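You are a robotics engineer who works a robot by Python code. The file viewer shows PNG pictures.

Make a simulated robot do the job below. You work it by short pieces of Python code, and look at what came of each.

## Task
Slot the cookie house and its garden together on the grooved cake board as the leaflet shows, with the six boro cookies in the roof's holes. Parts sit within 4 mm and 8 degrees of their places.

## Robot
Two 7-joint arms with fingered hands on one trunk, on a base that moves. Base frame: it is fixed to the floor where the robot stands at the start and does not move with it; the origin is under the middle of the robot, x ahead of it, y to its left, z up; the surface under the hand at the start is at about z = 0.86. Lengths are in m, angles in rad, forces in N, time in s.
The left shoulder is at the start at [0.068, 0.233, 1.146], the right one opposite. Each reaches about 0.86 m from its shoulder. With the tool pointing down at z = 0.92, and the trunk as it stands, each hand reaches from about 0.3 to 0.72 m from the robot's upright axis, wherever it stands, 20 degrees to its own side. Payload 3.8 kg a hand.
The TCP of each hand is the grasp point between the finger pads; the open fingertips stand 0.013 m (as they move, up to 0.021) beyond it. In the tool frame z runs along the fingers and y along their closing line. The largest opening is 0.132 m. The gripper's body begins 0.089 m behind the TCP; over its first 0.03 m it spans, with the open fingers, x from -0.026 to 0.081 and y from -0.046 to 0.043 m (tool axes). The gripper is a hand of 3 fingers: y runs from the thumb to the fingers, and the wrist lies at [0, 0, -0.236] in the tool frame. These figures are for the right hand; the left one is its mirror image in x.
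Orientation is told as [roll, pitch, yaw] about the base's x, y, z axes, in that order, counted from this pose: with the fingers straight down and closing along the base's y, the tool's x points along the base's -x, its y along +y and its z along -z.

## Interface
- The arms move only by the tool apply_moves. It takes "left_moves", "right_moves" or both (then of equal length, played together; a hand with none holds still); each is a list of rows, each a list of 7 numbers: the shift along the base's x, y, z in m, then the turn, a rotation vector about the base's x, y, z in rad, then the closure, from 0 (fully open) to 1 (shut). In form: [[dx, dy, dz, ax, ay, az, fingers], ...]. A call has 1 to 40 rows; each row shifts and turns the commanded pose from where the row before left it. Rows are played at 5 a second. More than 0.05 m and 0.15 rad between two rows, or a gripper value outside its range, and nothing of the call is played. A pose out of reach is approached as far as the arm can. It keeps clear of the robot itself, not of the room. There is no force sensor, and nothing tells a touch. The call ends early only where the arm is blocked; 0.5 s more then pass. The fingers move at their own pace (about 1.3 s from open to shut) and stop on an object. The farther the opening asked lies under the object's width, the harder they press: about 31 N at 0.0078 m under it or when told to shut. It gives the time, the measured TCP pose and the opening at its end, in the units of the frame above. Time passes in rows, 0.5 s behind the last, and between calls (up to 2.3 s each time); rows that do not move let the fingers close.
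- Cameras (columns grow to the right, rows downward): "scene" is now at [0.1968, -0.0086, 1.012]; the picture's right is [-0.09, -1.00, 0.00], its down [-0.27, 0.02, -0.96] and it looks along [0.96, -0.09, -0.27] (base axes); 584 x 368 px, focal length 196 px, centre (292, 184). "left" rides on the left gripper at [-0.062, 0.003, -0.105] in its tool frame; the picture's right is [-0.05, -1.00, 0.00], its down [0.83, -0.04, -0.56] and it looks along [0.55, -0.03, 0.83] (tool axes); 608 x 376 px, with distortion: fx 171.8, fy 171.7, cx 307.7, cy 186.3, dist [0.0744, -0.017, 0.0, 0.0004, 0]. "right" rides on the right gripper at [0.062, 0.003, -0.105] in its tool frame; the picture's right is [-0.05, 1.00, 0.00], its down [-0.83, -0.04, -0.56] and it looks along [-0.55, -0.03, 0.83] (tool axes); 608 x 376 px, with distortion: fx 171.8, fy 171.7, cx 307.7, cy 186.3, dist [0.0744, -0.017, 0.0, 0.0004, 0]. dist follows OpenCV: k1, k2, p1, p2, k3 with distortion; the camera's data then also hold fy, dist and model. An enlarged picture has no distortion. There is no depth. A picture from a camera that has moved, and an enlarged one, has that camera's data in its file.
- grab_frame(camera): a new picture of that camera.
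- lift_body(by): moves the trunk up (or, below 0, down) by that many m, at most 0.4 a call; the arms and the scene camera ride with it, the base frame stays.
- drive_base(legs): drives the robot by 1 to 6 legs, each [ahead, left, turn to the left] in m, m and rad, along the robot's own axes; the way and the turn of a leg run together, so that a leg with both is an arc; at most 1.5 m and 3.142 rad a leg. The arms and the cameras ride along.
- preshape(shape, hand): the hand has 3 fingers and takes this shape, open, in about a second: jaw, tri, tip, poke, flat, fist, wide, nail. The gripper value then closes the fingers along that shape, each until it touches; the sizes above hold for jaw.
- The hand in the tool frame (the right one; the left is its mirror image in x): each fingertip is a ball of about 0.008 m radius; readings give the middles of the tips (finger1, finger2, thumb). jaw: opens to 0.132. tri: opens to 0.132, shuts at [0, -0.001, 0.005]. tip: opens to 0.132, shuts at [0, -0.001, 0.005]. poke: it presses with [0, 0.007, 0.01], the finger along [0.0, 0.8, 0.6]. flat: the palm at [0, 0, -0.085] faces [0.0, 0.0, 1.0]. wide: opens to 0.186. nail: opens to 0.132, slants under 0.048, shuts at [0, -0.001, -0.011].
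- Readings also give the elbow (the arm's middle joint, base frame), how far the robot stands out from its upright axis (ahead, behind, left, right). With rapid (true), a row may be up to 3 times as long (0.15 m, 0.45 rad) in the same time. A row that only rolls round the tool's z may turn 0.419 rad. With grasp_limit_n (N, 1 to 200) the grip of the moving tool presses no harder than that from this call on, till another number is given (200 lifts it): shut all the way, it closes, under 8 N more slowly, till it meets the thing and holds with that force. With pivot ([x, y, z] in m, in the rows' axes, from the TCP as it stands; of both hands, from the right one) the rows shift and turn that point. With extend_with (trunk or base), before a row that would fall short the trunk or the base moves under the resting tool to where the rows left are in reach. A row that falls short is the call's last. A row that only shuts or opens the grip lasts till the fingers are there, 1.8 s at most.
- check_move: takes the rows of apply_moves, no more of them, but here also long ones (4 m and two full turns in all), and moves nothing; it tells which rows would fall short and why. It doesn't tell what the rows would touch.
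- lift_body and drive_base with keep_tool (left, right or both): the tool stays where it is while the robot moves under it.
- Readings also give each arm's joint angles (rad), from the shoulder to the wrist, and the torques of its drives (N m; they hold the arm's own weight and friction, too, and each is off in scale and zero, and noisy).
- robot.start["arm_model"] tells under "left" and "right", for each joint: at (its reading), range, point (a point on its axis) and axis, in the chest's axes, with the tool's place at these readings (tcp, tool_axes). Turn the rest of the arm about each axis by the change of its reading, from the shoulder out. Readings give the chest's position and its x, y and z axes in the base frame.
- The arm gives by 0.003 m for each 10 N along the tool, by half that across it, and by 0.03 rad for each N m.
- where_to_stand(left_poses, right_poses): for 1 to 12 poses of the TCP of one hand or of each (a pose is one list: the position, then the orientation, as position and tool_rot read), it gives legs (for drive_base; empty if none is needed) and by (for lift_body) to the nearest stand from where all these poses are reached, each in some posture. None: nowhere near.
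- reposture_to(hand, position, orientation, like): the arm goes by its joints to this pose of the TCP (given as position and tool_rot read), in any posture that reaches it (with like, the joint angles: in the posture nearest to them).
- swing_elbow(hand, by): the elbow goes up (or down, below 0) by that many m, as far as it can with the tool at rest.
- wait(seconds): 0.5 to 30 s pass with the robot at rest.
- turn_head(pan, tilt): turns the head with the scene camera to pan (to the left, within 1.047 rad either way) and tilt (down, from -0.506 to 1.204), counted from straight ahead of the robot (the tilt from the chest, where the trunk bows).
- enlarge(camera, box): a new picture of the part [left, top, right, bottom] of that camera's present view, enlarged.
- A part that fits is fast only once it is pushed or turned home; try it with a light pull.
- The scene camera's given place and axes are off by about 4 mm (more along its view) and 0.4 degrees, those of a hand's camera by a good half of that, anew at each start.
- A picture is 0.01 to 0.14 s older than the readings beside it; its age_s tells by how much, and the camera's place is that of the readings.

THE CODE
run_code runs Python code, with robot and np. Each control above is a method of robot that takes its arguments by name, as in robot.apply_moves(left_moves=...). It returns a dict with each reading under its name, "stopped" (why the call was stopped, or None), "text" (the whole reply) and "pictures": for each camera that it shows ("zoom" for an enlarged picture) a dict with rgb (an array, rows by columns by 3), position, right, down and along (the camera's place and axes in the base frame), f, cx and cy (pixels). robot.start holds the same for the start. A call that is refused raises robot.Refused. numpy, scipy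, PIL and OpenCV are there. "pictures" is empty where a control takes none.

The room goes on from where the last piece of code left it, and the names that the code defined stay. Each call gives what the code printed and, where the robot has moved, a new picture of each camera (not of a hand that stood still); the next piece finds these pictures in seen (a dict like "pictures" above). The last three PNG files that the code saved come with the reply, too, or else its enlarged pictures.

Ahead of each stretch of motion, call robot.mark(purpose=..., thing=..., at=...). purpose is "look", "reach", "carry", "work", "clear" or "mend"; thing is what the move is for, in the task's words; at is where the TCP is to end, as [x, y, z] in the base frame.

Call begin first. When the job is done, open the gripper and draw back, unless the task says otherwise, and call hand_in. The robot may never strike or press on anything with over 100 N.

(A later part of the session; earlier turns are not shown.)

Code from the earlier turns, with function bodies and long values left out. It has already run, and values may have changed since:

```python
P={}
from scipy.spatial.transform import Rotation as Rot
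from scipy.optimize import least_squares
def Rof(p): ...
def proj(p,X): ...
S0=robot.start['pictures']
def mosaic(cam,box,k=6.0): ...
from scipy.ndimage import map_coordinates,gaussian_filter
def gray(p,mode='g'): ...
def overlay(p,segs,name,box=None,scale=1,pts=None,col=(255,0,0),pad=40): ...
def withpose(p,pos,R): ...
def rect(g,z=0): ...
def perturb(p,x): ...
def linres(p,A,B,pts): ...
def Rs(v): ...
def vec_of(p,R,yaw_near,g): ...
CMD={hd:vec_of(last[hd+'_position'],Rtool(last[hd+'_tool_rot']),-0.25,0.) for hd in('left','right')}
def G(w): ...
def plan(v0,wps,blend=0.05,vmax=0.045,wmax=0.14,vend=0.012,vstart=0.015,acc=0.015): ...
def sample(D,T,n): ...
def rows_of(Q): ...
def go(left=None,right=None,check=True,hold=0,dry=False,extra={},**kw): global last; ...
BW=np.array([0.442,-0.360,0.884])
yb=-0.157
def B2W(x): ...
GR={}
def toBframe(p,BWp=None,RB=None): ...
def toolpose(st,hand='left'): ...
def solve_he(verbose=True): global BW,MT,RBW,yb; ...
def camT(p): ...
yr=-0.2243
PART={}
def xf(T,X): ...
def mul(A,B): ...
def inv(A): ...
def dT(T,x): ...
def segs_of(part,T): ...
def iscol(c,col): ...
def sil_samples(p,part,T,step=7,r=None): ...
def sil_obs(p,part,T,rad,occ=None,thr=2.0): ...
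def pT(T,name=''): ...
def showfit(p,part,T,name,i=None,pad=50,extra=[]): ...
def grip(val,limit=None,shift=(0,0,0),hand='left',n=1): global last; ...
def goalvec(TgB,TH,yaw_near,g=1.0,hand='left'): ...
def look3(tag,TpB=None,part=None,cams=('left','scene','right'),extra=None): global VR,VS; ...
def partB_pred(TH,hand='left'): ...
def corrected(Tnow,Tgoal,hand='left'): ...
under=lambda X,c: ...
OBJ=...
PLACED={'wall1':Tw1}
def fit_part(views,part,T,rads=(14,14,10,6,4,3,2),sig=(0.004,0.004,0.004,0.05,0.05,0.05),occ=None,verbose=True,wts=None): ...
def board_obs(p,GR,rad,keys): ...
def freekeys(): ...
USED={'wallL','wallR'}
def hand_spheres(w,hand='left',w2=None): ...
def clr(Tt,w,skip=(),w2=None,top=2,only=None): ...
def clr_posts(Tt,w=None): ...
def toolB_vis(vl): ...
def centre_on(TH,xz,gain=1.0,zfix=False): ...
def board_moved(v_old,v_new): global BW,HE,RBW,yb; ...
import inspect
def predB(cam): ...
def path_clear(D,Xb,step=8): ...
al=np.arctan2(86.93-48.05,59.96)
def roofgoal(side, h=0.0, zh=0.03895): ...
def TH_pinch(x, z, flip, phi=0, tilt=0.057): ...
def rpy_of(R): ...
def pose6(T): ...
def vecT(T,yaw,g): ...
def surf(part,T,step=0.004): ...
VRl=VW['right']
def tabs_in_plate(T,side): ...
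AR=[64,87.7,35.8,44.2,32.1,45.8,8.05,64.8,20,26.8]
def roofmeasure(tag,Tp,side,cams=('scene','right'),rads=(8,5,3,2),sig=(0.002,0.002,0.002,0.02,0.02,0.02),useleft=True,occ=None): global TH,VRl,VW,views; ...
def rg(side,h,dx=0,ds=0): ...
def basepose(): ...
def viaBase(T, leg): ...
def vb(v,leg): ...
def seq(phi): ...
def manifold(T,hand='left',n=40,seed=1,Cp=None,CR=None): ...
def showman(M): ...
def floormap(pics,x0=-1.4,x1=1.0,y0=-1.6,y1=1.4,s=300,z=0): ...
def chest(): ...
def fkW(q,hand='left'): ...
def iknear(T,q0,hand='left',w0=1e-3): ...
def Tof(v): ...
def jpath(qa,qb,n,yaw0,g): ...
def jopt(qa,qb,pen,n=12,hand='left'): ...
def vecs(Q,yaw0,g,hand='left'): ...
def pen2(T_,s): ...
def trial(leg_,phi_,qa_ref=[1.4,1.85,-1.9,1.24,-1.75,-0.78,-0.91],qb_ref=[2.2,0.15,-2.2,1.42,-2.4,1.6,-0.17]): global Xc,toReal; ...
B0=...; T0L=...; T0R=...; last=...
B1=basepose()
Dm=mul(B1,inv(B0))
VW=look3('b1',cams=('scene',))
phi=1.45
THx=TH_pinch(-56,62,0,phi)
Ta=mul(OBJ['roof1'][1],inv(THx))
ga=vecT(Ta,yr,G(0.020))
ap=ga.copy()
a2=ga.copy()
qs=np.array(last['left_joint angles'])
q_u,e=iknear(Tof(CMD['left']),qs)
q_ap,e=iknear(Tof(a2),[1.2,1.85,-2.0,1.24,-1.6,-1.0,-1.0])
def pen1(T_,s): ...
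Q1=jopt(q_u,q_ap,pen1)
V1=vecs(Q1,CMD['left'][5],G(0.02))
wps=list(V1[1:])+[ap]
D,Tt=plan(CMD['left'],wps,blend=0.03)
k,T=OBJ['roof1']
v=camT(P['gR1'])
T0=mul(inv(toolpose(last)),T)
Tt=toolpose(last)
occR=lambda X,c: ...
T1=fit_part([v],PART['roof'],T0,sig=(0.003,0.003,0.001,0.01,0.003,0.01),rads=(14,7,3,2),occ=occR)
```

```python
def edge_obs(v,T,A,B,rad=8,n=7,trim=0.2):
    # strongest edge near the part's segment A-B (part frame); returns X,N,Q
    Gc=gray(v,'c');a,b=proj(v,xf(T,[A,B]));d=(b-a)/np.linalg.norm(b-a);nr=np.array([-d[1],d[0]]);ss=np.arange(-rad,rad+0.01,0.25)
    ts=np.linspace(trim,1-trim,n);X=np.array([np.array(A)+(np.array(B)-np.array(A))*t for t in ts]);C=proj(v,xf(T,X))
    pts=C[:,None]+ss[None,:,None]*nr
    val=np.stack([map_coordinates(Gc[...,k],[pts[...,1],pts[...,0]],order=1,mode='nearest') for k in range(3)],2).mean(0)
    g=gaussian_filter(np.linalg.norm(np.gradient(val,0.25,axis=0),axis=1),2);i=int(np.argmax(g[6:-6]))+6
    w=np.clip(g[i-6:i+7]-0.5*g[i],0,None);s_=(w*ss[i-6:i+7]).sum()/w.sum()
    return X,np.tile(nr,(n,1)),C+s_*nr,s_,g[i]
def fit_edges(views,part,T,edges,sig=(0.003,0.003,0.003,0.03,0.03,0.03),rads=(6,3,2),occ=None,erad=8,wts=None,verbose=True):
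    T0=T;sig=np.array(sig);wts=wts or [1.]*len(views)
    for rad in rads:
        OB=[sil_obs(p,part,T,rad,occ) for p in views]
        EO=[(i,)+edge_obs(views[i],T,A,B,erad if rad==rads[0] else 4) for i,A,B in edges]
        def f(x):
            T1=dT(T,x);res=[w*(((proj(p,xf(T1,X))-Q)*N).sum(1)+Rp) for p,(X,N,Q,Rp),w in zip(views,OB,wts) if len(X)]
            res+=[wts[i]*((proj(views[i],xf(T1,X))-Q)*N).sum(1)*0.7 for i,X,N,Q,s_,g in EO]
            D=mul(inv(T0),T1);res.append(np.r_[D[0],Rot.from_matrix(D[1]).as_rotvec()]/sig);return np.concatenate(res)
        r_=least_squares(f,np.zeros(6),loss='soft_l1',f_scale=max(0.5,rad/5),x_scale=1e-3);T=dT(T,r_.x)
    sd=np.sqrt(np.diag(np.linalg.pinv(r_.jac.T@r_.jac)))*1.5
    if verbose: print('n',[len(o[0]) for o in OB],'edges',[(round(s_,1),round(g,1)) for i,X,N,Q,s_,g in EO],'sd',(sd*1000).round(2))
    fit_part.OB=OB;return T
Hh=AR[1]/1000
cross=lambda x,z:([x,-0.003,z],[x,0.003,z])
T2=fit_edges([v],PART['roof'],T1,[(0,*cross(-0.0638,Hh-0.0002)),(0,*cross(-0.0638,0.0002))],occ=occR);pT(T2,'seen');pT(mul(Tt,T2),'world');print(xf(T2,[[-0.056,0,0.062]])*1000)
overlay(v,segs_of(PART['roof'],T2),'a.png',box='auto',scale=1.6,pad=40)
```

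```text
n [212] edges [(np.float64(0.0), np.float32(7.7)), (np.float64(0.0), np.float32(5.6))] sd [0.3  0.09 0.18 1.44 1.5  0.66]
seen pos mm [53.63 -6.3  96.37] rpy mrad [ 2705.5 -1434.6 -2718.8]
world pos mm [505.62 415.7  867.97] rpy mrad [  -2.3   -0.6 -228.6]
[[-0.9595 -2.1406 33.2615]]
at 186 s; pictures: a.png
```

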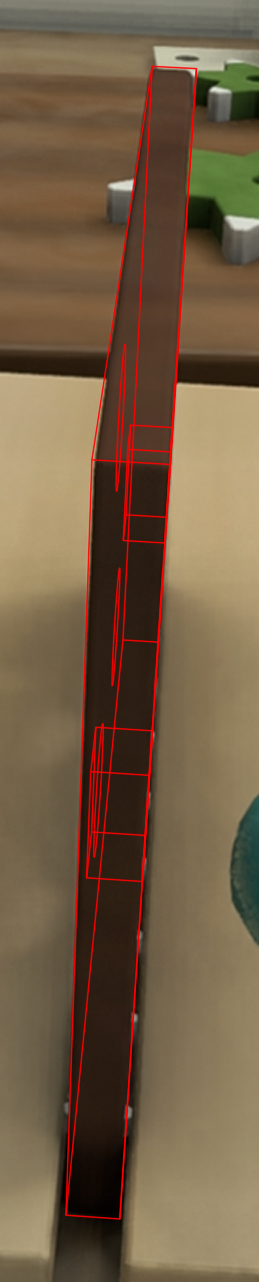

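```python
v1=centre_on(T2,(-56,62),gain=1.0,zfix=True);v1[6]=G(0.014)
vm=CMD['left']+(v1-CMD['left'])*0.4;vm[:3]+=Rs(CMD['left'])@np.array([-0.0005,-0.0011,0])
go(left=[vm,v1],vstart=0.006,vend=0.003,vmax=0.012,acc=0.004,blend=0.005)
def lookend(tag,Tp,occ=None,bottom=True,sig=(0.002,0.002,0.002,0.02,0.02,0.02)):
    P[tag]=mosaic('left',[270,70,360,285]);v=camT(P[tag])
    ed=[(0,*cross(-0.0638,Hh-0.0002))]+([(0,*cross(-0.0638,0.0002))] if bottom else [])
    T=fit_edges([v],PART['roof'],Tp,ed,occ=occ,rads=(10,5,3,2),erad=14,sig=sig);pT(T,'in tool');print(xf(T,[[-0.056,0,0.062]])*1000)
    overlay(v,segs_of(PART['roof'],T),'a.png',box='auto',scale=1.0,pad=150);return T
OBJ['roof1']=('roof',mul(Tt,T2));Tt=toolpose(last)
T2=lookend('gR1b',mul(inv(Tt),OBJ['roof1'][1]),occ=occR)
```

```text
5 rows; t 187.6 stopped None
left meas [ 0.4481  0.429   0.9274 -0.2475 -1.4234 -0.1858  0.0125] err mm/mrad [ -1.3   1.   -2.8  -4.9   6.4 -10.8] q [0.225, 0.923, 0.826, 1.07, -1.21, 0.787, -2.833]
n [208] edges [(np.float64(0.0), np.float32(6.2)), (np.float64(0.2), np.float32(3.7))] sd [0.22 0.08 0.17 1.37 1.35 0.69]
in tool pos mm [52.81 -5.65 67.05] rpy mrad [ 2688.5 -1432.6 -2709.2]
[[-1.6961 -0.9128  3.9046]]
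at 188 s; pictures: scene, left, a.png
```

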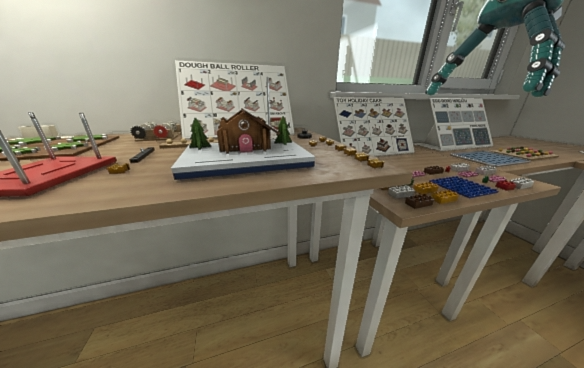

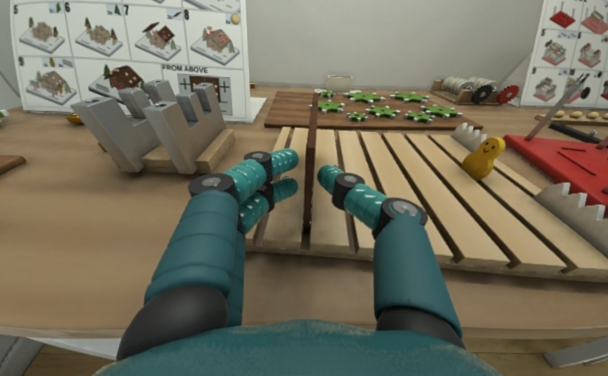

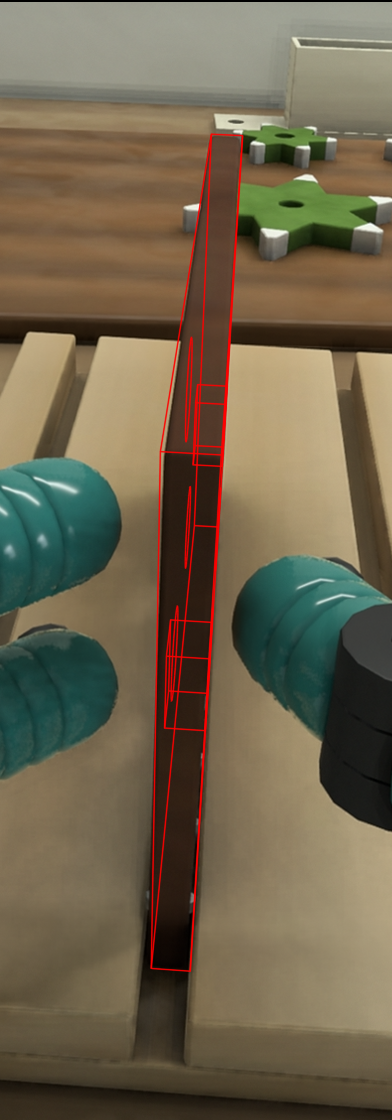

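```python
grip(1.0,25)
robot.mark(purpose='carry',thing='roof plate (left side)',at=[0.416,-0.333,0.96])
v=CMD['left'].copy();v[2]+=0.024
go(left=[v],vstart=0.005,vend=0.01,acc=0.005)
TH=lookend('hR1',T2,sig=(0.002,0.002,0.002,0.04,0.04,0.04));pT(mul(toolpose(last),TH),'world')
```

```text
t 188.5 stopped None
left meas [ 0.4477  0.4292  0.9275 -0.2475 -1.4234 -0.1858  0.0008] err mm/mrad [ -1.7   1.2  -2.7  -4.9   6.4 -10.8] q [0.223, 0.923, 0.827, 1.07, -1.21, 0.787, -2.833]
[[-0.0122, 0.0094, 0.0047], [0.0126, 0.0087, 0.0058], [0.0, -0.0111, 0.0052]]
3 rows; t 189.5 stopped None
left meas [ 0.4476  0.4312  0.9502 -0.2461 -1.4235 -0.184   0.0014] err mm/mrad [-1.8  3.2 -4.  -3.5  6.2 -9. ] q [0.195, 0.958, 0.826, 1.112, -1.216, 0.771, -2.761]
n [207] edges [(np.float64(-0.0), np.float32(6.5)), (np.float64(-0.0), np.float32(22.9))] sd [0.16 0.04 0.13 0.62 1.19 0.43]
in tool pos mm [54.95 -4.23 65.56] rpy mrad [ 2520.4 -1458.2 -2527. ]
[[-1.6521 -0.0097  4.2552]]
world pos mm [504.27 417.83 887.39] rpy mrad [   0.9   34.8 -237.2]
at 190 s; pictures: scene, left, a.png
```

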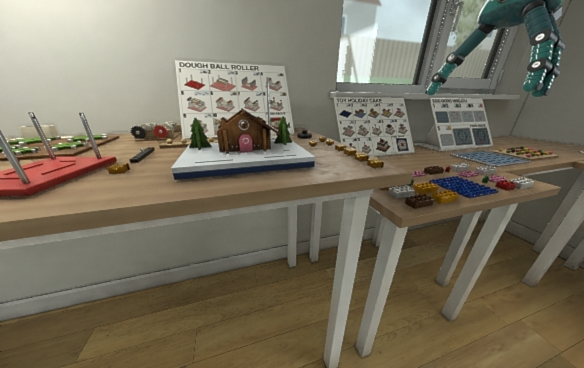

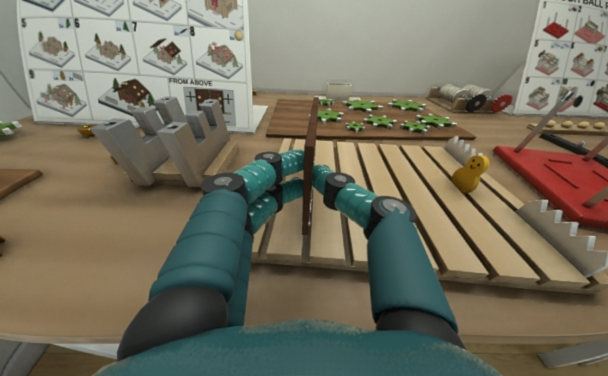

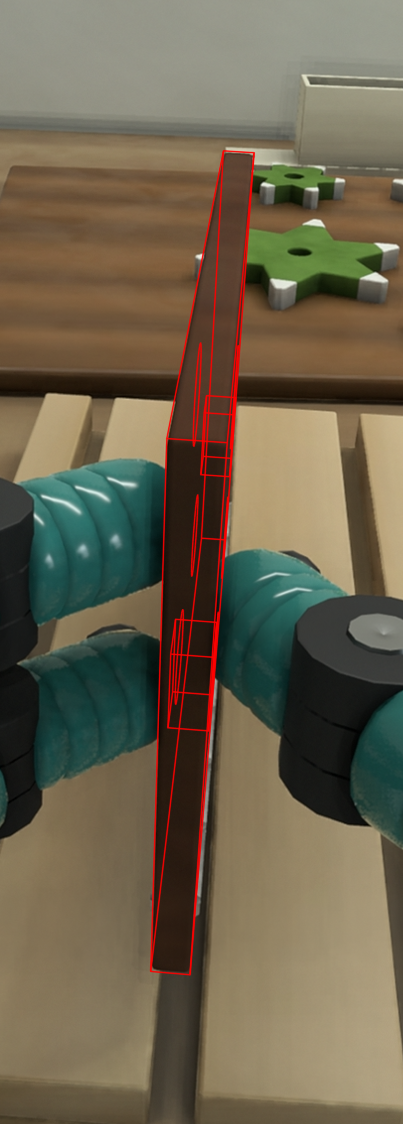

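```python
OBJ.pop('roof1',None)
Tg=rg(1,0.025,-0.0015)
g=goalvec(Tg,TH,yb-0.9);g[:3]+=[0.001,-0.001,0.002]
a=CMD['left'].copy();w1=a.copy();w1[2]=1.05
w4=g.copy();w4[2]=1.04
w2=w1+(w4-w1)*0.25;w2[2]=1.065;w3=w1+(w4-w1)*0.72;w3[2]=1.06
w2[0]+=0.02;w3[0]+=0.02
wpsL=[w1,w2,w3,w4,g];print(np.array(wpsL).round(3))
D,Tt_=plan(CMD['left'],wpsL,blend=0.04);Xb=surf(PART['roof'],TH)
print(path_clear(D,Xb));print(min(clr_posts(Tof(d)) for d in D[::10]),clr(Tof(g),0.002,top=3))
# right hand
zt=RBW@np.array([0.66,0.08,-0.75]);zt/=np.linalg.norm(zt);ax=np.cross([0,0,-1.],zt);tv=ax/np.linalg.norm(ax)*np.arccos(-zt[2])
gr=np.r_[B2W(np.array([-0.005,0.0,0.275])) if True else 0,tv[0],tv[1],1.40,0.0];print(gr)
tR=Tof(gr);q=withpose(S0['right'],tR[0]+tR[1]@MT['right'][0],MT['right'][1]@tR[1].T);q=toBframe(q,BW,RBW);print(q['position'].round(3))
print(proj(q,xf(roofgoal(1),[[-0.064,0,0],[0.064,0,0],[0.064,0,0.087],[-0.064,0,0.087]])).round(0),proj(q,rect(GR['board'])[:4]).round(0))
r1=CMD['right'].copy();r1[2]+=0.08;r1[:2]+=[0.03,0.03]
wpsR=[r1,gr]
go(left=wpsL,right=wpsR,blend=0.04,vend=0.008,vmax=0.04,acc=0.012,dry=True)
```

```text
[[ 0.449  0.428  1.05  -0.243 -1.43  -0.175  1.   ]
 [ 0.461  0.241  1.065 -0.201 -1.466 -0.394  1.   ]
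 [ 0.446 -0.109  1.06  -0.122 -1.534 -0.805  1.   ]
 [ 0.417 -0.318  1.04  -0.075 -1.574 -1.049  1.   ]
 [ 0.417 -0.318  0.981 -0.075 -1.574 -1.049  1.   ]]
[(13.0, 'treeB2'), (19.5, 'gable1'), (19.6, 'gable2'), (21.9, 'treeA2'), (29.6, 'roof2'), (33.9, 'post')]
40.5 [(15.3, 'gable2', 68), (19.7, 'roof2', 54), (25.7, 'wall1', 51)]
[ 0.4366 -0.3601  1.1593 -0.0286 -0.7247  1.4     0.    ]
[-0.077 -0.074  0.345]
[[418. 153.]
 [348. 139.]
 [335. 107.]
 [425. 115.]] [[572. -62.]
 [370. -27.]
 [353. 157.]
 [458. 185.]]
25 rows; left hand would fall short: row 16, 17, 18, 19, 20, 21, 22, 23 (row 16: joint 2, 7 at its end (1 is at the shoulder); short by 0.018 m and 0.017 rad; another posture of the arm reaches the last pose; with extend_with the robot looks for a place from which the rows are in reach)
left fingertips at the last pose, as now bent (base frame): [[0.421, -0.321, 0.992], [0.422, -0.301, 0.98], [0.42, -0.32, 0.972]]
right fingertips at the last pose, as now bent (base frame): [[0.384, -0.361, 1.103], [0.388, -0.338, 1.105], [0.495, -0.374, 1.203]]
at 190 s; pictures: scene
```

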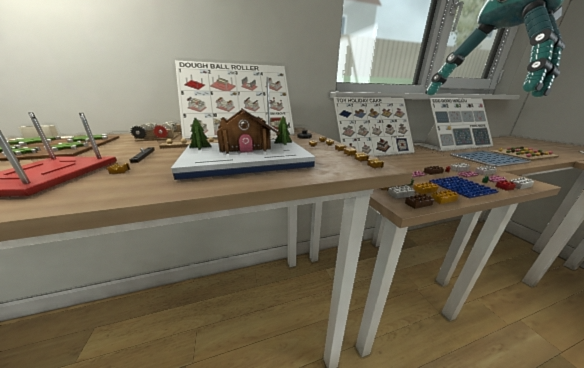

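```python
def carry_variant(dx,dy,dw,px=0):
    W=[w1.copy()]
    for s_,bp in((0.22,0.75),(0.5,1.0),(0.78,0.7)):
        w=w1+(w4-w1)*s_;w[2]=1.068+max(0,dy)*0.13*bp;w[0]+=(0.02+px)*bp;w[3]+=dx*bp;w[4]+=dy*bp;w[5]+=dw*bp;W.append(w)
    return W+[w4,g]
def okpath(wps,hand='left',**kw):
    D,T_=plan(CMD[hand],wps,blend=0.05,vend=0.008,vmax=0.04,acc=0.012);n=int(np.ceil(T_[-1]));Q=sample(D,T_,min(n,40))
    t=robot.check_move(**{hand+'_moves':rows_of(Q)})['text']
    return ('ok%d'%n) if 'every row' in t else (t.split('short: row ')[1][:2]+t.split(': joint')[1][:8].split(' at')[0] if ': joint' in t else t[:40])
for dw in(0,-0.5):
  print('dw',dw)
  for dx in(-0.6,-0.3,0,0.3,0.6):
    print(dx,[okpath(carry_variant(dx,dy,dw)) for dy in(-0.3,0,0.3,0.6)])
```

```text
dw 0
-0.6 ['ok25', 'ok25', '18 2, 7', 'ok26']
-0.3 ['ok25', '17 2, 7', '19 2, 5', 'ok26']
0 ['ok25', '16 2, 7', 'ok25', 'ok26']
0.3 ['14 2, 7', '10 5', 'ok25', 'ok26']
0.6 ['13 2, 7', '8, 5', 'ok25', 'ok26']
dw -0.5
-0.6 ['10 7', 'ok25', '18 5', 'ok27']
-0.3 ['16 5, 7', '15 5, 7', '19 2, 5', 'ok26']
0 ['14 5, 7', '13 5', 'ok25', 'ok26']
0.3 ['12 5, 7', '11 5, 7', 'ok26', 'ok26']
0.6 ['11 5, 7', '10 5, 7', 'ok26', 'ok27']
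at 190 s; pictures: scene
```

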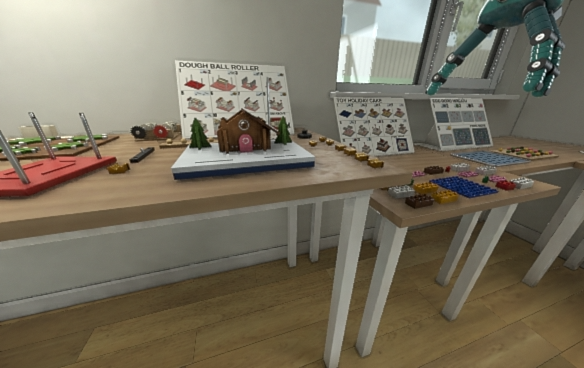

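```python
wpsL=carry_variant(0.15,0.45,0)
D,Tt_=plan(CMD['left'],wpsL,blend=0.05)
print(np.array(wpsL).round(3));print(path_clear(D,Xb),min(clr_posts(Tof(d)) for d in D[::10]))
gs_=goalvec(rg(1,0),TH,yb-0.9);print(okpath(wpsL+[gs_]))
zt=RBW@np.array([0.56,0.02,-0.83]);zt/=np.linalg.norm(zt);ax=np.cross([0,0,-1.],zt);tv=ax/np.linalg.norm(ax)*np.arccos(-zt[2])
gr=np.r_[B2W(np.array([-0.005,0.0,0.27])),tv[0],tv[1],1.40,0.0];print(gr)
tR=Tof(gr);q=withpose(S0['right'],tR[0]+tR[1]@MT['right'][0],MT['right'][1]@tR[1].T);q=toBframe(q,BW,RBW);print(q['position'].round(3))
print(proj(q,xf(roofgoal(1),[[-0.064,0,0],[0.064,0,0],[0.064,0,0.087],[-0.064,0,0.087]])).round(0),proj(q,rect(GR['board'])[:4]).round(0))
wpsR=[r1,gr]
# nearest approach of the two hands on the way
kw=dict(blend=0.05,vend=0.008,vmax=0.04,acc=0.012)
DL,TL=plan(CMD['left'],wpsL,**kw);DR,TR=plan(CMD['right'],wpsR,**kw);n=int(np.ceil(max(TL[-1],TR[-1])));QL=sample(DL,TL,n);QR=sample(DR,TR,n)
SL=hand_spheres(0.002);SL=np.vstack([SL,np.c_[Xb[::8],np.zeros(len(Xb[::8]))]])
SR=np.array([[0,y,z,r_] for y,z,r_ in[(0.074,0.005,0.025),(0.055,-0.04,0.025),(-0.075,0.005,0.012),(-0.055,-0.04,0.012),(0,-0.11,0.05),(0,-0.17,0.05),(0,-0.236,0.05)]]+[[0.062,0,-0.11,0.025]])
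print([round(float((np.linalg.norm(xf(Tof(a_),SL[:,:3])[:,None]-xf(Tof(b_),SR[:,:3])[None],axis=2)-SL[:,3][:,None]-SR[:,3][None]).min()),3) for a_,b_ in zip(QL,QR)])
go(left=wpsL,right=wpsR,dry=True,**kw)
```

```text
[[ 0.449  0.428  1.05  -0.243 -1.43  -0.175  1.   ]
 [ 0.457  0.264  1.112 -0.093 -1.124 -0.367  1.   ]
 [ 0.453  0.055  1.126 -0.009 -1.052 -0.612  1.   ]
 [ 0.438 -0.154  1.109 -0.007 -1.227 -0.857  1.   ]
 [ 0.417 -0.318  1.04  -0.075 -1.574 -1.049  1.   ]
 [ 0.417 -0.318  0.981 -0.075 -1.574 -1.049  1.   ]]
[(12.6, 'treeB2'), (18.6, 'gable1'), (18.7, 'gable2'), (21.2, 'treeA2'), (28.8, 'roof2'), (34.0, 'wall1')] 107.8
ok26
[ 0.4366 -0.3601  1.1543 -0.0736 -0.5892  1.4     0.    ]
[-0.069 -0.068  0.353]
[[396. 159.]
 [330. 148.]
 [317. 117.]
 [401. 123.]] [[531. -49.]
 [341.  -0.]
 [335. 165.]
 [432. 187.]]
[1.064, 1.06, 1.054, 1.036, 0.996, 0.944, 0.89, 0.835, 0.777, 0.717, 0.657, 0.597, 0.538, 0.479, 0.423, 0.363, 0.303, 0.244, 0.187, 0.138, 0.092, 0.047, 0.018, 0.025, 0.045, 0.056, 0.064]
26 rows; every row is in reach
left fingertips at the last pose, as now bent (base frame): [[0.421, -0.322, 0.993], [0.422, -0.302, 0.98], [0.42, -0.321, 0.972]]
right fingertips at the last pose, as now bent (base frame): [[0.379, -0.362, 1.106], [0.382, -0.339, 1.107], [0.501, -0.373, 1.19]]
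at 190 s; pictures: scene
```

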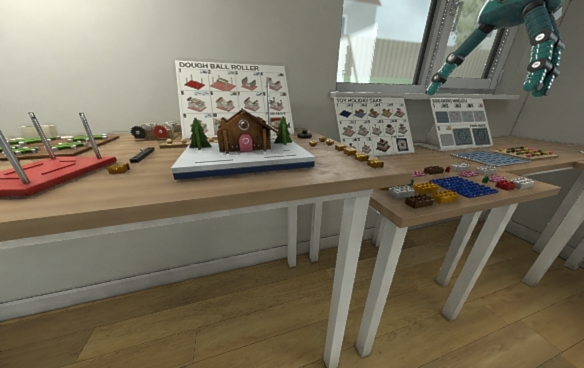

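```python
gr[2]+=0.028;wpsR=[r1,gr]
wpsL[3][2]=1.098;wpsL[4]=wpsL[4].copy();wpsL[4][2]=1.028
DL,TL=plan(CMD['left'],wpsL,**kw);DR,TR=plan(CMD['right'],wpsR,**kw);n=int(np.ceil(max(TL[-1],TR[-1])));QL=sample(DL,TL,n);QR=sample(DR,TR,n)
dm=min(round(float((np.linalg.norm(xf(Tof(a_),SL[:,:3])[:,None]-xf(Tof(b_),SR[:,:3])[None],axis=2)-SL[:,3][:,None]-SR[:,3][None]).min()),3) for a_,b_ in zip(QL,QR))
pc=path_clear(DL,Xb,step=4);print(dm,pc,okpath(wpsL+[gs_]))
if dm>0.04 and pc[0][0]>10:
    r=go(left=wpsL,right=wpsR,**kw);print(last['left_elbow'],last['right_elbow'])
```

```text
0.034 [(12.2, 'treeB2'), (17.8, 'gable1'), (17.9, 'gable2'), (20.6, 'treeA2'), (28.0, 'roof2'), (33.2, 'wall1')] ok26
at 190 s; pictures: scene
```

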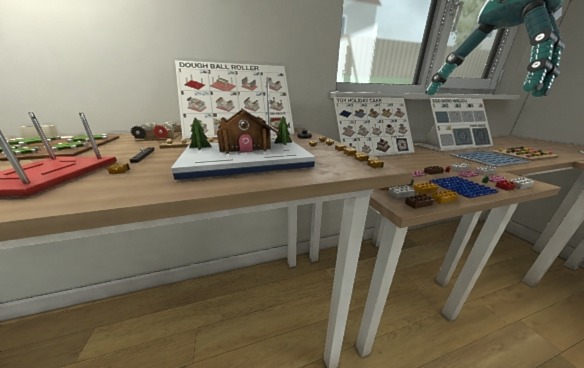

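```python
r=go(left=wpsL,right=wpsR,**kw);print(last['left_elbow'],last['right_elbow'])
```

```text
25 rows; t 195.7 stopped None
left meas [ 0.4152 -0.3157  0.9796 -0.077  -1.5742 -1.0567  0.001 ] err mm/mrad [-2.1  2.7 -1.6 -2.  -0.  -7.2] q [2.114, 0.407, -2.093, 1.707, -2.817, 1.747, -0.195]
right meas [ 0.4374 -0.3617  1.18   -0.0738 -0.5838  1.4017  0.132 ] err mm/mrad [ 0.8 -1.6 -2.3 -0.2  5.4  1.7] q [2.203, 0.588, -1.084, 1.044, 1.288, -1.569, -2.307]
[0.2128, -0.094, 1.1883] [0.0905, -0.5125, 1.2573]
at 196 s; pictures: scene, right, left
```

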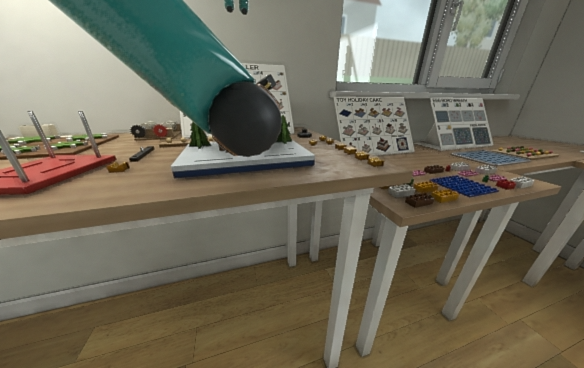

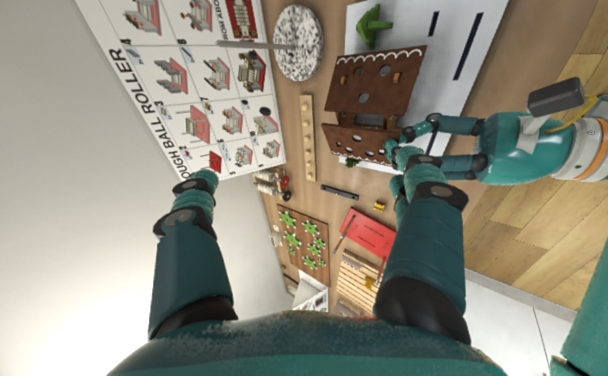

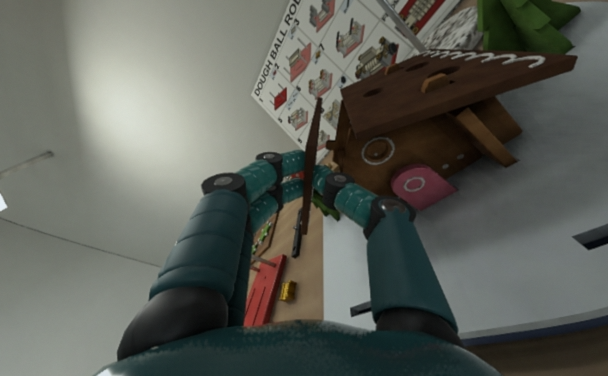

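```python
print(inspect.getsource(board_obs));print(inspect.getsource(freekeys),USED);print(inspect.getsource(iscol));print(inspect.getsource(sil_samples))
P['r6right']=mosaic('right',[305,0,500,185]);P['r6left']=mosaic('left',[280,20,600,340])
vr=predB('right');vr=withpose(P['r6right'],vr['position'],Rof(vr));vl=predB('left');vl=withpose(P['r6left'],vl['position'],Rof(vl))
def placed_segs(names): return sum([segs_of(PART[OBJ[n][0]],PLACED[n]) for n in names],[])
Tp=partB_pred(TH)
overlay(vr,[rect(GR[k]) for k in GR]+placed_segs(['roof2','gable1','gable2'])+segs_of(PART['roof'],Tp),'a.png',scale=None)
overlay(vl,[rect(GR[k]) for k in('man','fenceL','fenceR') if k in GR]+placed_segs(['roof2','gable2','door'])+segs_of(PART['roof'],Tp),'b.png',scale=None)
```

```text
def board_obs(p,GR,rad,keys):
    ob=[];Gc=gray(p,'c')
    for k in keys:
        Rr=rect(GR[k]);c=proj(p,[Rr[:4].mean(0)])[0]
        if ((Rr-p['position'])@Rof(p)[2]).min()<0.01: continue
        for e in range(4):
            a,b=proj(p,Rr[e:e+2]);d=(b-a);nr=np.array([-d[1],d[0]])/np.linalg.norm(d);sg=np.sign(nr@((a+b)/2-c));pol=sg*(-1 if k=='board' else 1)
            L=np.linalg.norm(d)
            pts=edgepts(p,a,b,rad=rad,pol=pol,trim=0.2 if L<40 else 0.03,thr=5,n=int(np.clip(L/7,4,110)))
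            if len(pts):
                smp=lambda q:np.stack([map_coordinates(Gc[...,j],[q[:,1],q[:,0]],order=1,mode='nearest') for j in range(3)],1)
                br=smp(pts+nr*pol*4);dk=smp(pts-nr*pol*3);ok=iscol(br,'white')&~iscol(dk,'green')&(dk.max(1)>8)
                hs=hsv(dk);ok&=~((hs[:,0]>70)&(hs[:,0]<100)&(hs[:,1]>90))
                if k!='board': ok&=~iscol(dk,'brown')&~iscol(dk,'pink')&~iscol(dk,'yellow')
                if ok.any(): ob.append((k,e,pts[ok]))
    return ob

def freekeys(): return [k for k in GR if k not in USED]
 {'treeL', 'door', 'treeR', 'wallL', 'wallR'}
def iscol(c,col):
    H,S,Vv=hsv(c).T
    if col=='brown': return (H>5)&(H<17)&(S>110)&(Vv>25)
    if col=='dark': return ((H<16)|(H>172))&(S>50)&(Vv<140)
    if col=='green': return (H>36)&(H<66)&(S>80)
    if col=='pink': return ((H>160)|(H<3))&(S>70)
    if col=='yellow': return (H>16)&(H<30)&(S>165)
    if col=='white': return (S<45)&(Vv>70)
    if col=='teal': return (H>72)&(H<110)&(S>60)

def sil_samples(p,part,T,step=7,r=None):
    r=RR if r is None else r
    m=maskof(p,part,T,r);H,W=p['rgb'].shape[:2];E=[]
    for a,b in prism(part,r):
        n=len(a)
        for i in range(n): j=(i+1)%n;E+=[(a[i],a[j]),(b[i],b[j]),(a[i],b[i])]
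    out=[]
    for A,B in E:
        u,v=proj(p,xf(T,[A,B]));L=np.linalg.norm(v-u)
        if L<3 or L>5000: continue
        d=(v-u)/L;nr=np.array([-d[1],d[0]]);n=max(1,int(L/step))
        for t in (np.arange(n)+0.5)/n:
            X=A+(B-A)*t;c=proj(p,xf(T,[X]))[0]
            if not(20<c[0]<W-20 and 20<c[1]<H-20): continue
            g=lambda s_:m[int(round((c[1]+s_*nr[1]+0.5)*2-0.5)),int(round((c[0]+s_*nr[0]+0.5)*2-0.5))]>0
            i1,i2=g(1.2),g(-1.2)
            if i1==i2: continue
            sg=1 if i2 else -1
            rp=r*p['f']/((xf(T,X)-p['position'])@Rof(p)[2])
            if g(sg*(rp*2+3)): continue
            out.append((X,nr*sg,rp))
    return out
at 196 s; pictures: a.png, b.png
```

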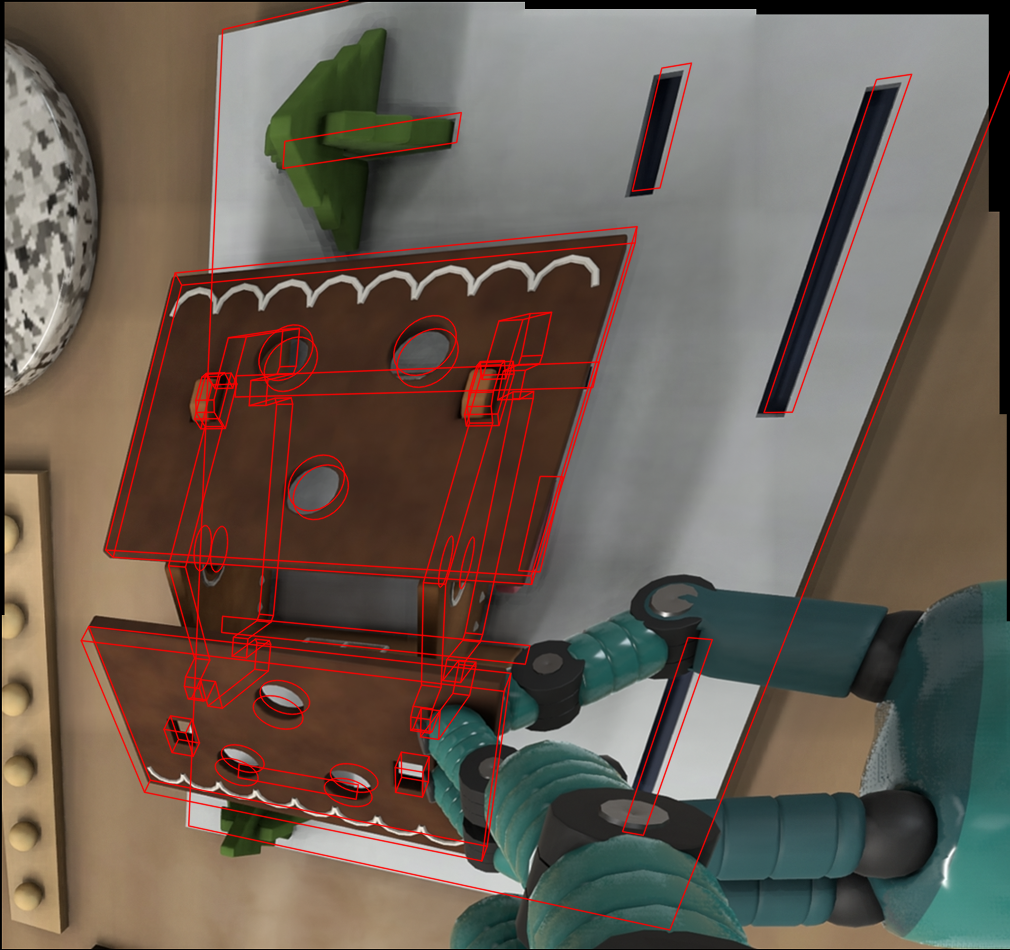

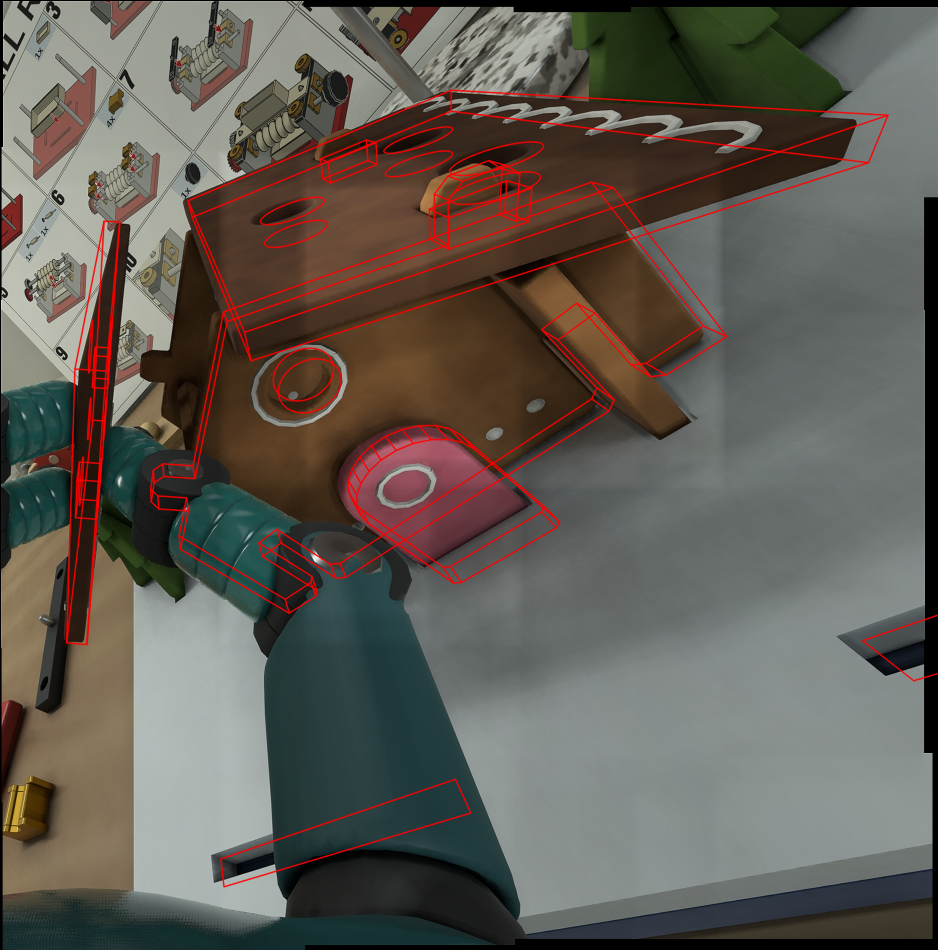

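```python
def fit_cam(v,names=('roof2',),rads=(20,10,5,3,2),keys=None,wp=1.0,verbose=True):
    keys=keys or freekeys()
    for rad in rads:
        OB=board_obs(v,GR,rad,keys);SO=[(PLACED[n],sil_obs(v,PART[OBJ[n][0]],PLACED[n],rad,under)) for n in names]
        def f(x):
            q=perturb(v,x)
            return np.concatenate([linres(q,rect(GR[k])[e],rect(GR[k])[e+1],pts) for k,e,pts in OB]+[wp*(((proj(q,xf(T_,X))-Q)*N).sum(1)+Rp) for T_,(X,N,Q,Rp) in SO if len(X)]+[x[:3]/0.005,x[3:]/0.02])
        r_=least_squares(f,np.zeros(6),loss='soft_l1',f_scale=max(0.3,rad/8),x_scale=1e-3)
        if rad<=3: r_=least_squares(f,r_.x,loss='cauchy',f_scale=0.5,x_scale=1e-3)
        v=perturb(v,r_.x)
    nb=sum(len(o[2]) for o in OB)
    if verbose: print('cam fit: board',nb,np.median(np.abs(r_.fun[:nb])).round(2),'parts',len(r_.fun)-nb-6,np.median(np.abs(r_.fun[nb:-6])).round(2) if len(r_.fun)>nb+6 else None,'inl',(np.abs(r_.fun)<0.6).sum())
    fit_cam.pts=np.vstack([o[2] for o in OB]+[s[1][2] for s in SO]);return v
vr1=fit_cam(vr);pr_=fit_cam.pts;vl1=fit_cam(vl,names=('roof2','door'),rads=(45,25,12,6,3,2));pl_=fit_cam.pts
print((vr1['position']-vr['position'])*1000,(vl1['position']-vl['position'])*1000)
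TH=fit_edges([camT(P['r6left'])],PART['roof'],TH,[(0,*cross(-0.0638,Hh-0.0002)),(0,*cross(-0.0638,0.0002))],rads=(22,12,5,3,2),erad=16,sig=(0.002,0.002,0.002,0.05,0.05,0.05));pT(TH,'in tool');print(xf(TH,[[-0.056,0,0.062]])*1000)
Tl=mul(toolB_vis(vl1),TH);pT(mul(inv(roofgoal(1)),Tl),'left vs goal')
Tr=fit_part([vr1],PART['roof'],Tl,rads=(8,5,3,2),sig=(0.002,0.002,0.002,0.02,0.02,0.02));pT(mul(inv(roofgoal(1)),Tr),'right vs goal')
overlay(vr1,[rect(GR[k]) for k in freekeys()]+placed_segs(['roof2'])+segs_of(PART['roof'],Tr),'a.png',scale=None,pts=np.vstack([pr_,fit_part.OB[0][2]]))
overlay(vl1,[rect(GR[k]) for k in('man','fenceL','fenceR') if k in GR]+placed_segs(['roof2','gable2','gable1','door'])+segs_of(PART['roof'],Tl),'b.png',scale=None,pts=pl_)
```

```text
cam fit: board 364 0.13 parts 302 0.24 inl 555
cam fit: board 52 0.48 parts 380 0.18 inl 356
[-1.7916 -0.2991  0.1954] [-0.7223 -1.4631 -2.4744]
n [193] edges [(np.float64(-0.1), np.float32(1.6)), (np.float64(0.1), np.float32(26.6))] sd [0.17 0.04 0.15 0.66 1.28 0.48]
in tool pos mm [55.29 -5.03 66.11] rpy mrad [ 2361.9 -1439.1 -2347.1]
[[-1.2866 -0.4306  4.8089]]
left vs goal pos mm [-3.04 22.92 -1.51] rpy mrad [ 23.   -0.6 -26.9]
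part fit n [183] med [np.float64(0.18)] sd [0.45 0.45 0.72 2.9  3.92 2.69]
right vs goal pos mm [-3.37 22.64 -1.72] rpy mrad [ 20.4   3.6 -28.9]
at 196 s; pictures: a.png, b.png
```

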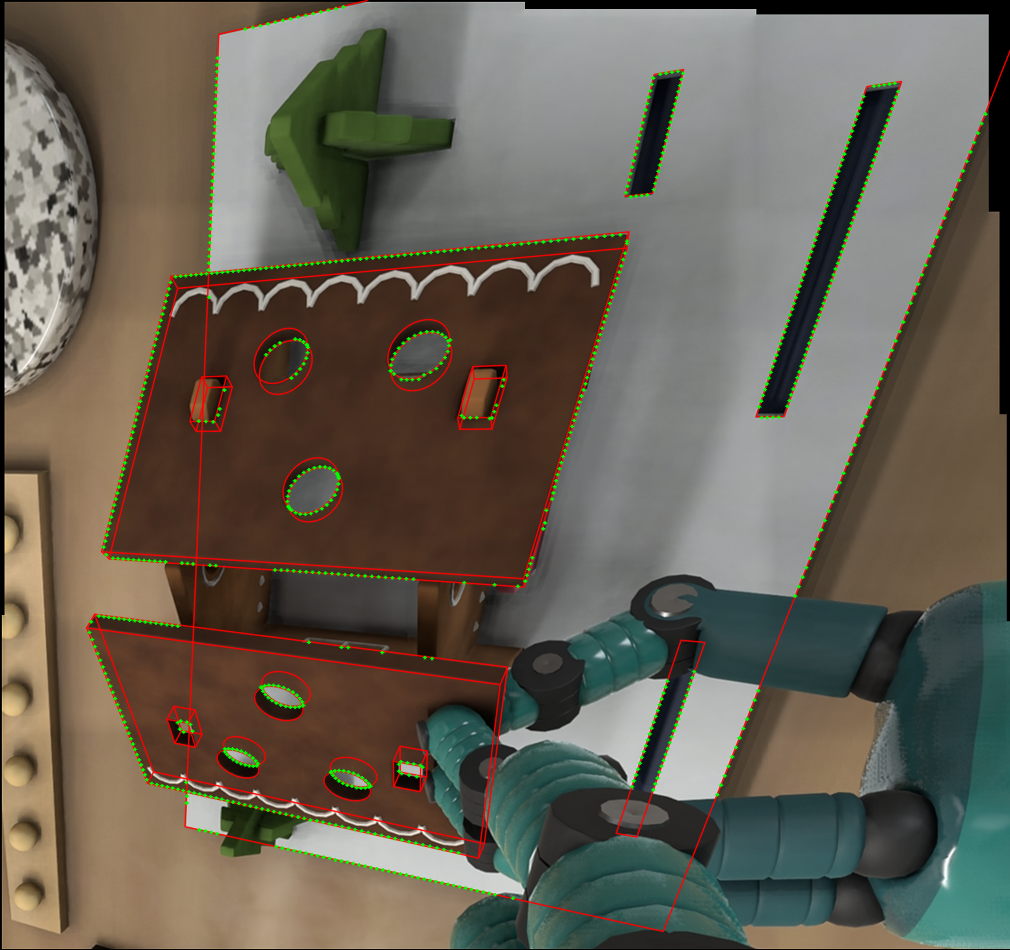

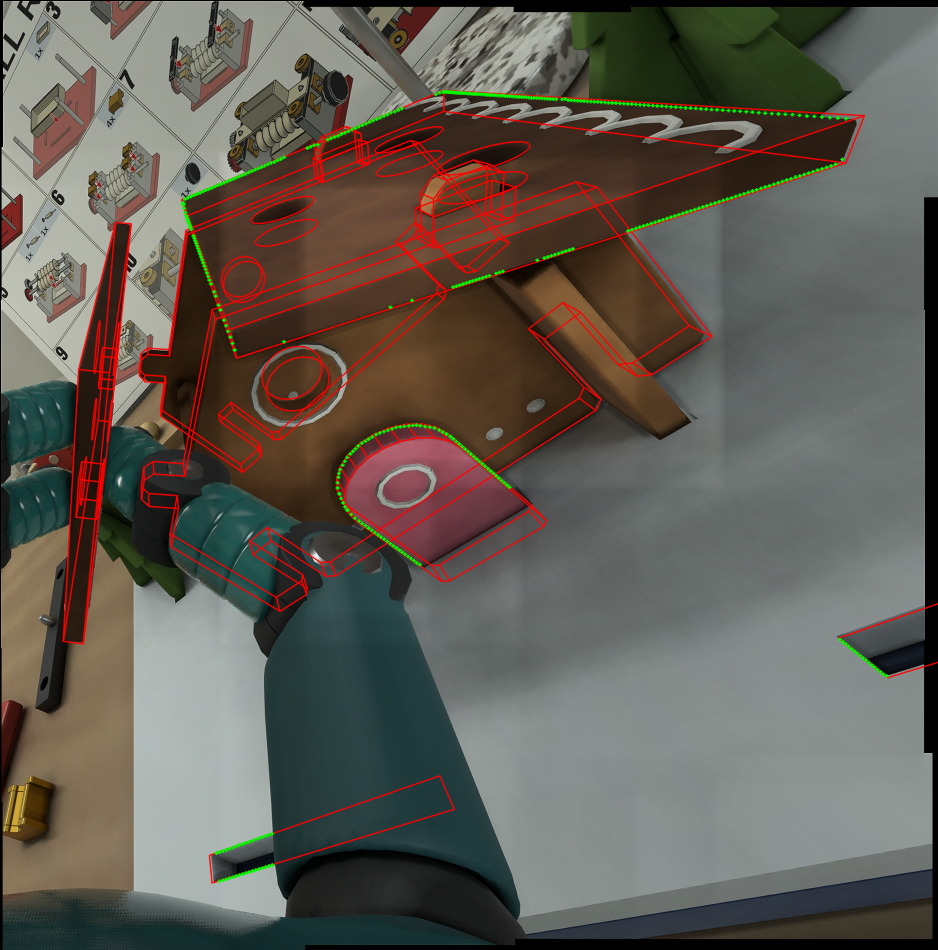

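```python
def both(tag,Tp,boxr=(305,0,500,185),boxl=(280,20,600,340),names=('roof2','door')):
    global TH,VRl,vl1,vr1
    P[tag+'right']=mosaic('right',list(boxr));P[tag+'left']=mosaic('left',list(boxl))
    vr=predB('right');vr=withpose(P[tag+'right'],vr['position']+DCR[0],DCR[1]@Rof(vr));vl=predB('left');vl=withpose(P[tag+'left'],vl['position']+DCL[0],DCL[1]@Rof(vl))
    vr1=fit_cam(vr,rads=(12,6,3,2));vl1=fit_cam(vl,names=names,rads=(25,12,6,3,2));VRl=vr1
    TH=fit_edges([camT(P[tag+'left'])],PART['roof'],TH,[(0,*cross(-0.0638,Hh-0.0002)),(0,*cross(-0.0638,0.0002))],rads=(14,8,5,3,2),erad=10,sig=(0.001,0.001,0.001,0.03,0.03,0.03));pT(TH,'in tool')
    Tl=mul(toolB_vis(vl1),TH);pT(mul(inv(roofgoal(1)),Tl),'left vs goal')
    T=fit_part([vr1,vl1],PART['roof'],Tl,rads=(6,4,3,2),sig=(0.001,0.001,0.001,0.01,0.01,0.01),wts=[1,0.3]);pT(mul(inv(roofgoal(1)),T),'both vs goal');tabs_in_plate(T,1)
    overlay(vr1,segs_of(PART['roof'],T),'a.png',box='auto',pad=70,scale=None,pts=fit_part.OB[0][2])
    overlay(vl1,segs_of(PART['roof'],T),'b.png',box='auto',pad=330,scale=None);return T
DCR=(vr1['position']-vr['position'],Rof(vr1)@Rof(vr).T);DCL=(vl1['position']-vl['position'],Rof(vl1)@Rof(vl).T)
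T=fit_part([vr1,vl1],PART['roof'],Tl,rads=(6,4,3,2),sig=(0.001,0.001,0.001,0.01,0.01,0.01),wts=[1,0.3]);pT(mul(inv(roofgoal(1)),T),'both vs goal')
w1=corrected(T,rg(1,0.0135,-0.0005));print(w1-CMD['left'])
go(left=[w1],vstart=0.003,vmax=0.005,vend=0.002,acc=0.002)
T=both('r7',rg(1,0.0135))
```

```text
part fit n [183, 189] med [np.float64(0.18), np.float64(0.37)] sd [0.17 0.1  0.12 1.44 2.71 1.22]
both vs goal pos mm [-3.46 22.81 -1.54] rpy mrad [ 21.3   2.5 -27.3]
[ 0.0017 -0.0067 -0.0073  0.0203 -0.0223  0.0374  0.    ]
3 rows; t 196.8 stopped None
left meas [ 0.4178 -0.3217  0.9712 -0.0545 -1.5892 -1.016   0.001 ] err mm/mrad [-1.2  3.3 -2.7  0.1  7.3 -4. ] q [2.149, 0.337, -2.161, 1.653, -2.747, 1.731, -0.105]
cam fit: board 366 0.12 parts 307 0.26 inl 569
cam fit: board 79 0.34 parts 354 0.18 inl 379
n [194] edges [(np.float64(0.1), np.float32(1.6)), (np.float64(-0.0), np.float32(53.7))] sd [0.17 0.04 0.17 0.7  1.43 0.48]
in tool pos mm [55.07 -5.06 65.69] rpy mrad [ 2336.9 -1442.8 -2322. ]
left vs goal pos mm [-0.96 13.35 -0.28] rpy mrad [-1.4  7.  -4.6]
part fit n [199, 181] med [np.float64(0.15), np.float64(0.32)] sd [0.16 0.09 0.11 1.21 2.36 1.25]
both vs goal pos mm [-1.01 13.25 -0.71] rpy mrad [-3.3  5.  -5.4]
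gable2 tab foot [-38.92 -16.63  39.45] tab top [-39.01  -5.64  39.48]
gable1 tab foot [ 40.63 -16.12  39.68] tab top [40.59 -5.12 39.7 ]
at 197 s; pictures: scene, left, a.png, b.png
```

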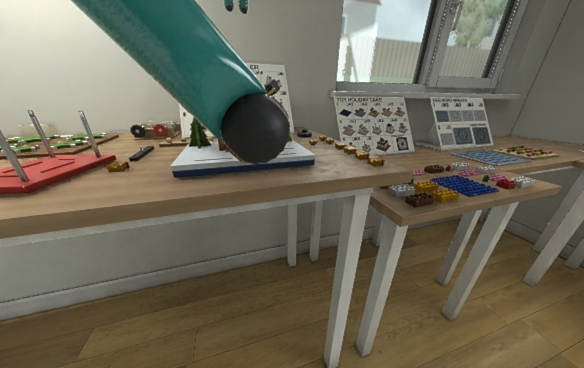

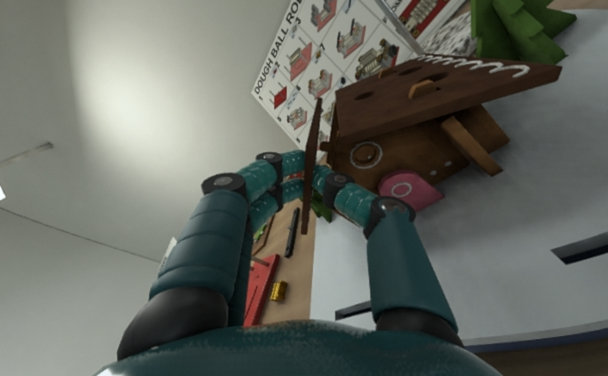

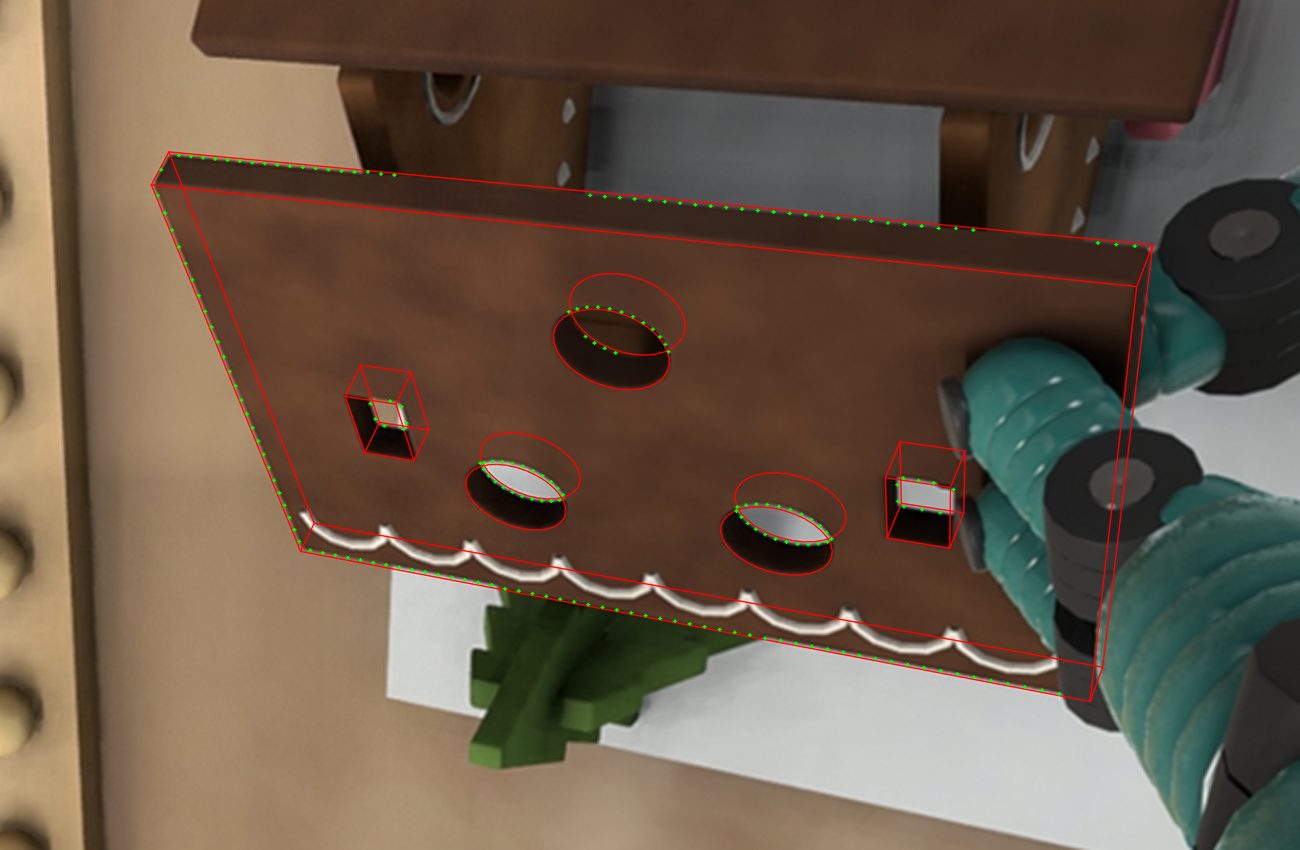

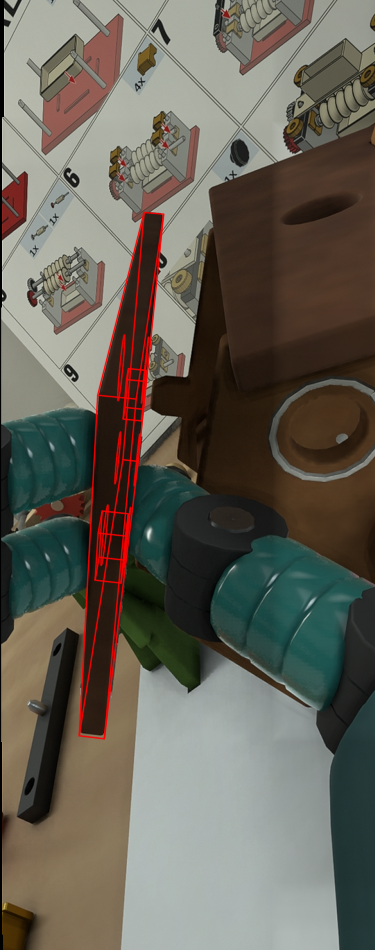

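```python
segs=[]
for n in('gable1','gable2'):
    Tg_=PLACED[n];sg=np.sign(Tg_[1][1,0])
    for yy in(-0.003,0.003): segs.append(xf(Tg_,[[0,yy,0.08693],[sg*0.03,yy,0.08693-0.03*np.tan(al)]]))
    for yy in(-0.003,0.003):
        segs.append(xf(Tg_,[[-sg*0.04499,yy,0.07083],[-sg*0.05083,yy,0.06704]]))
overlay(vr1,segs,'a.png',box='auto',pad=30,scale=None)
```

```text
at 197 s; pictures: a.png
```

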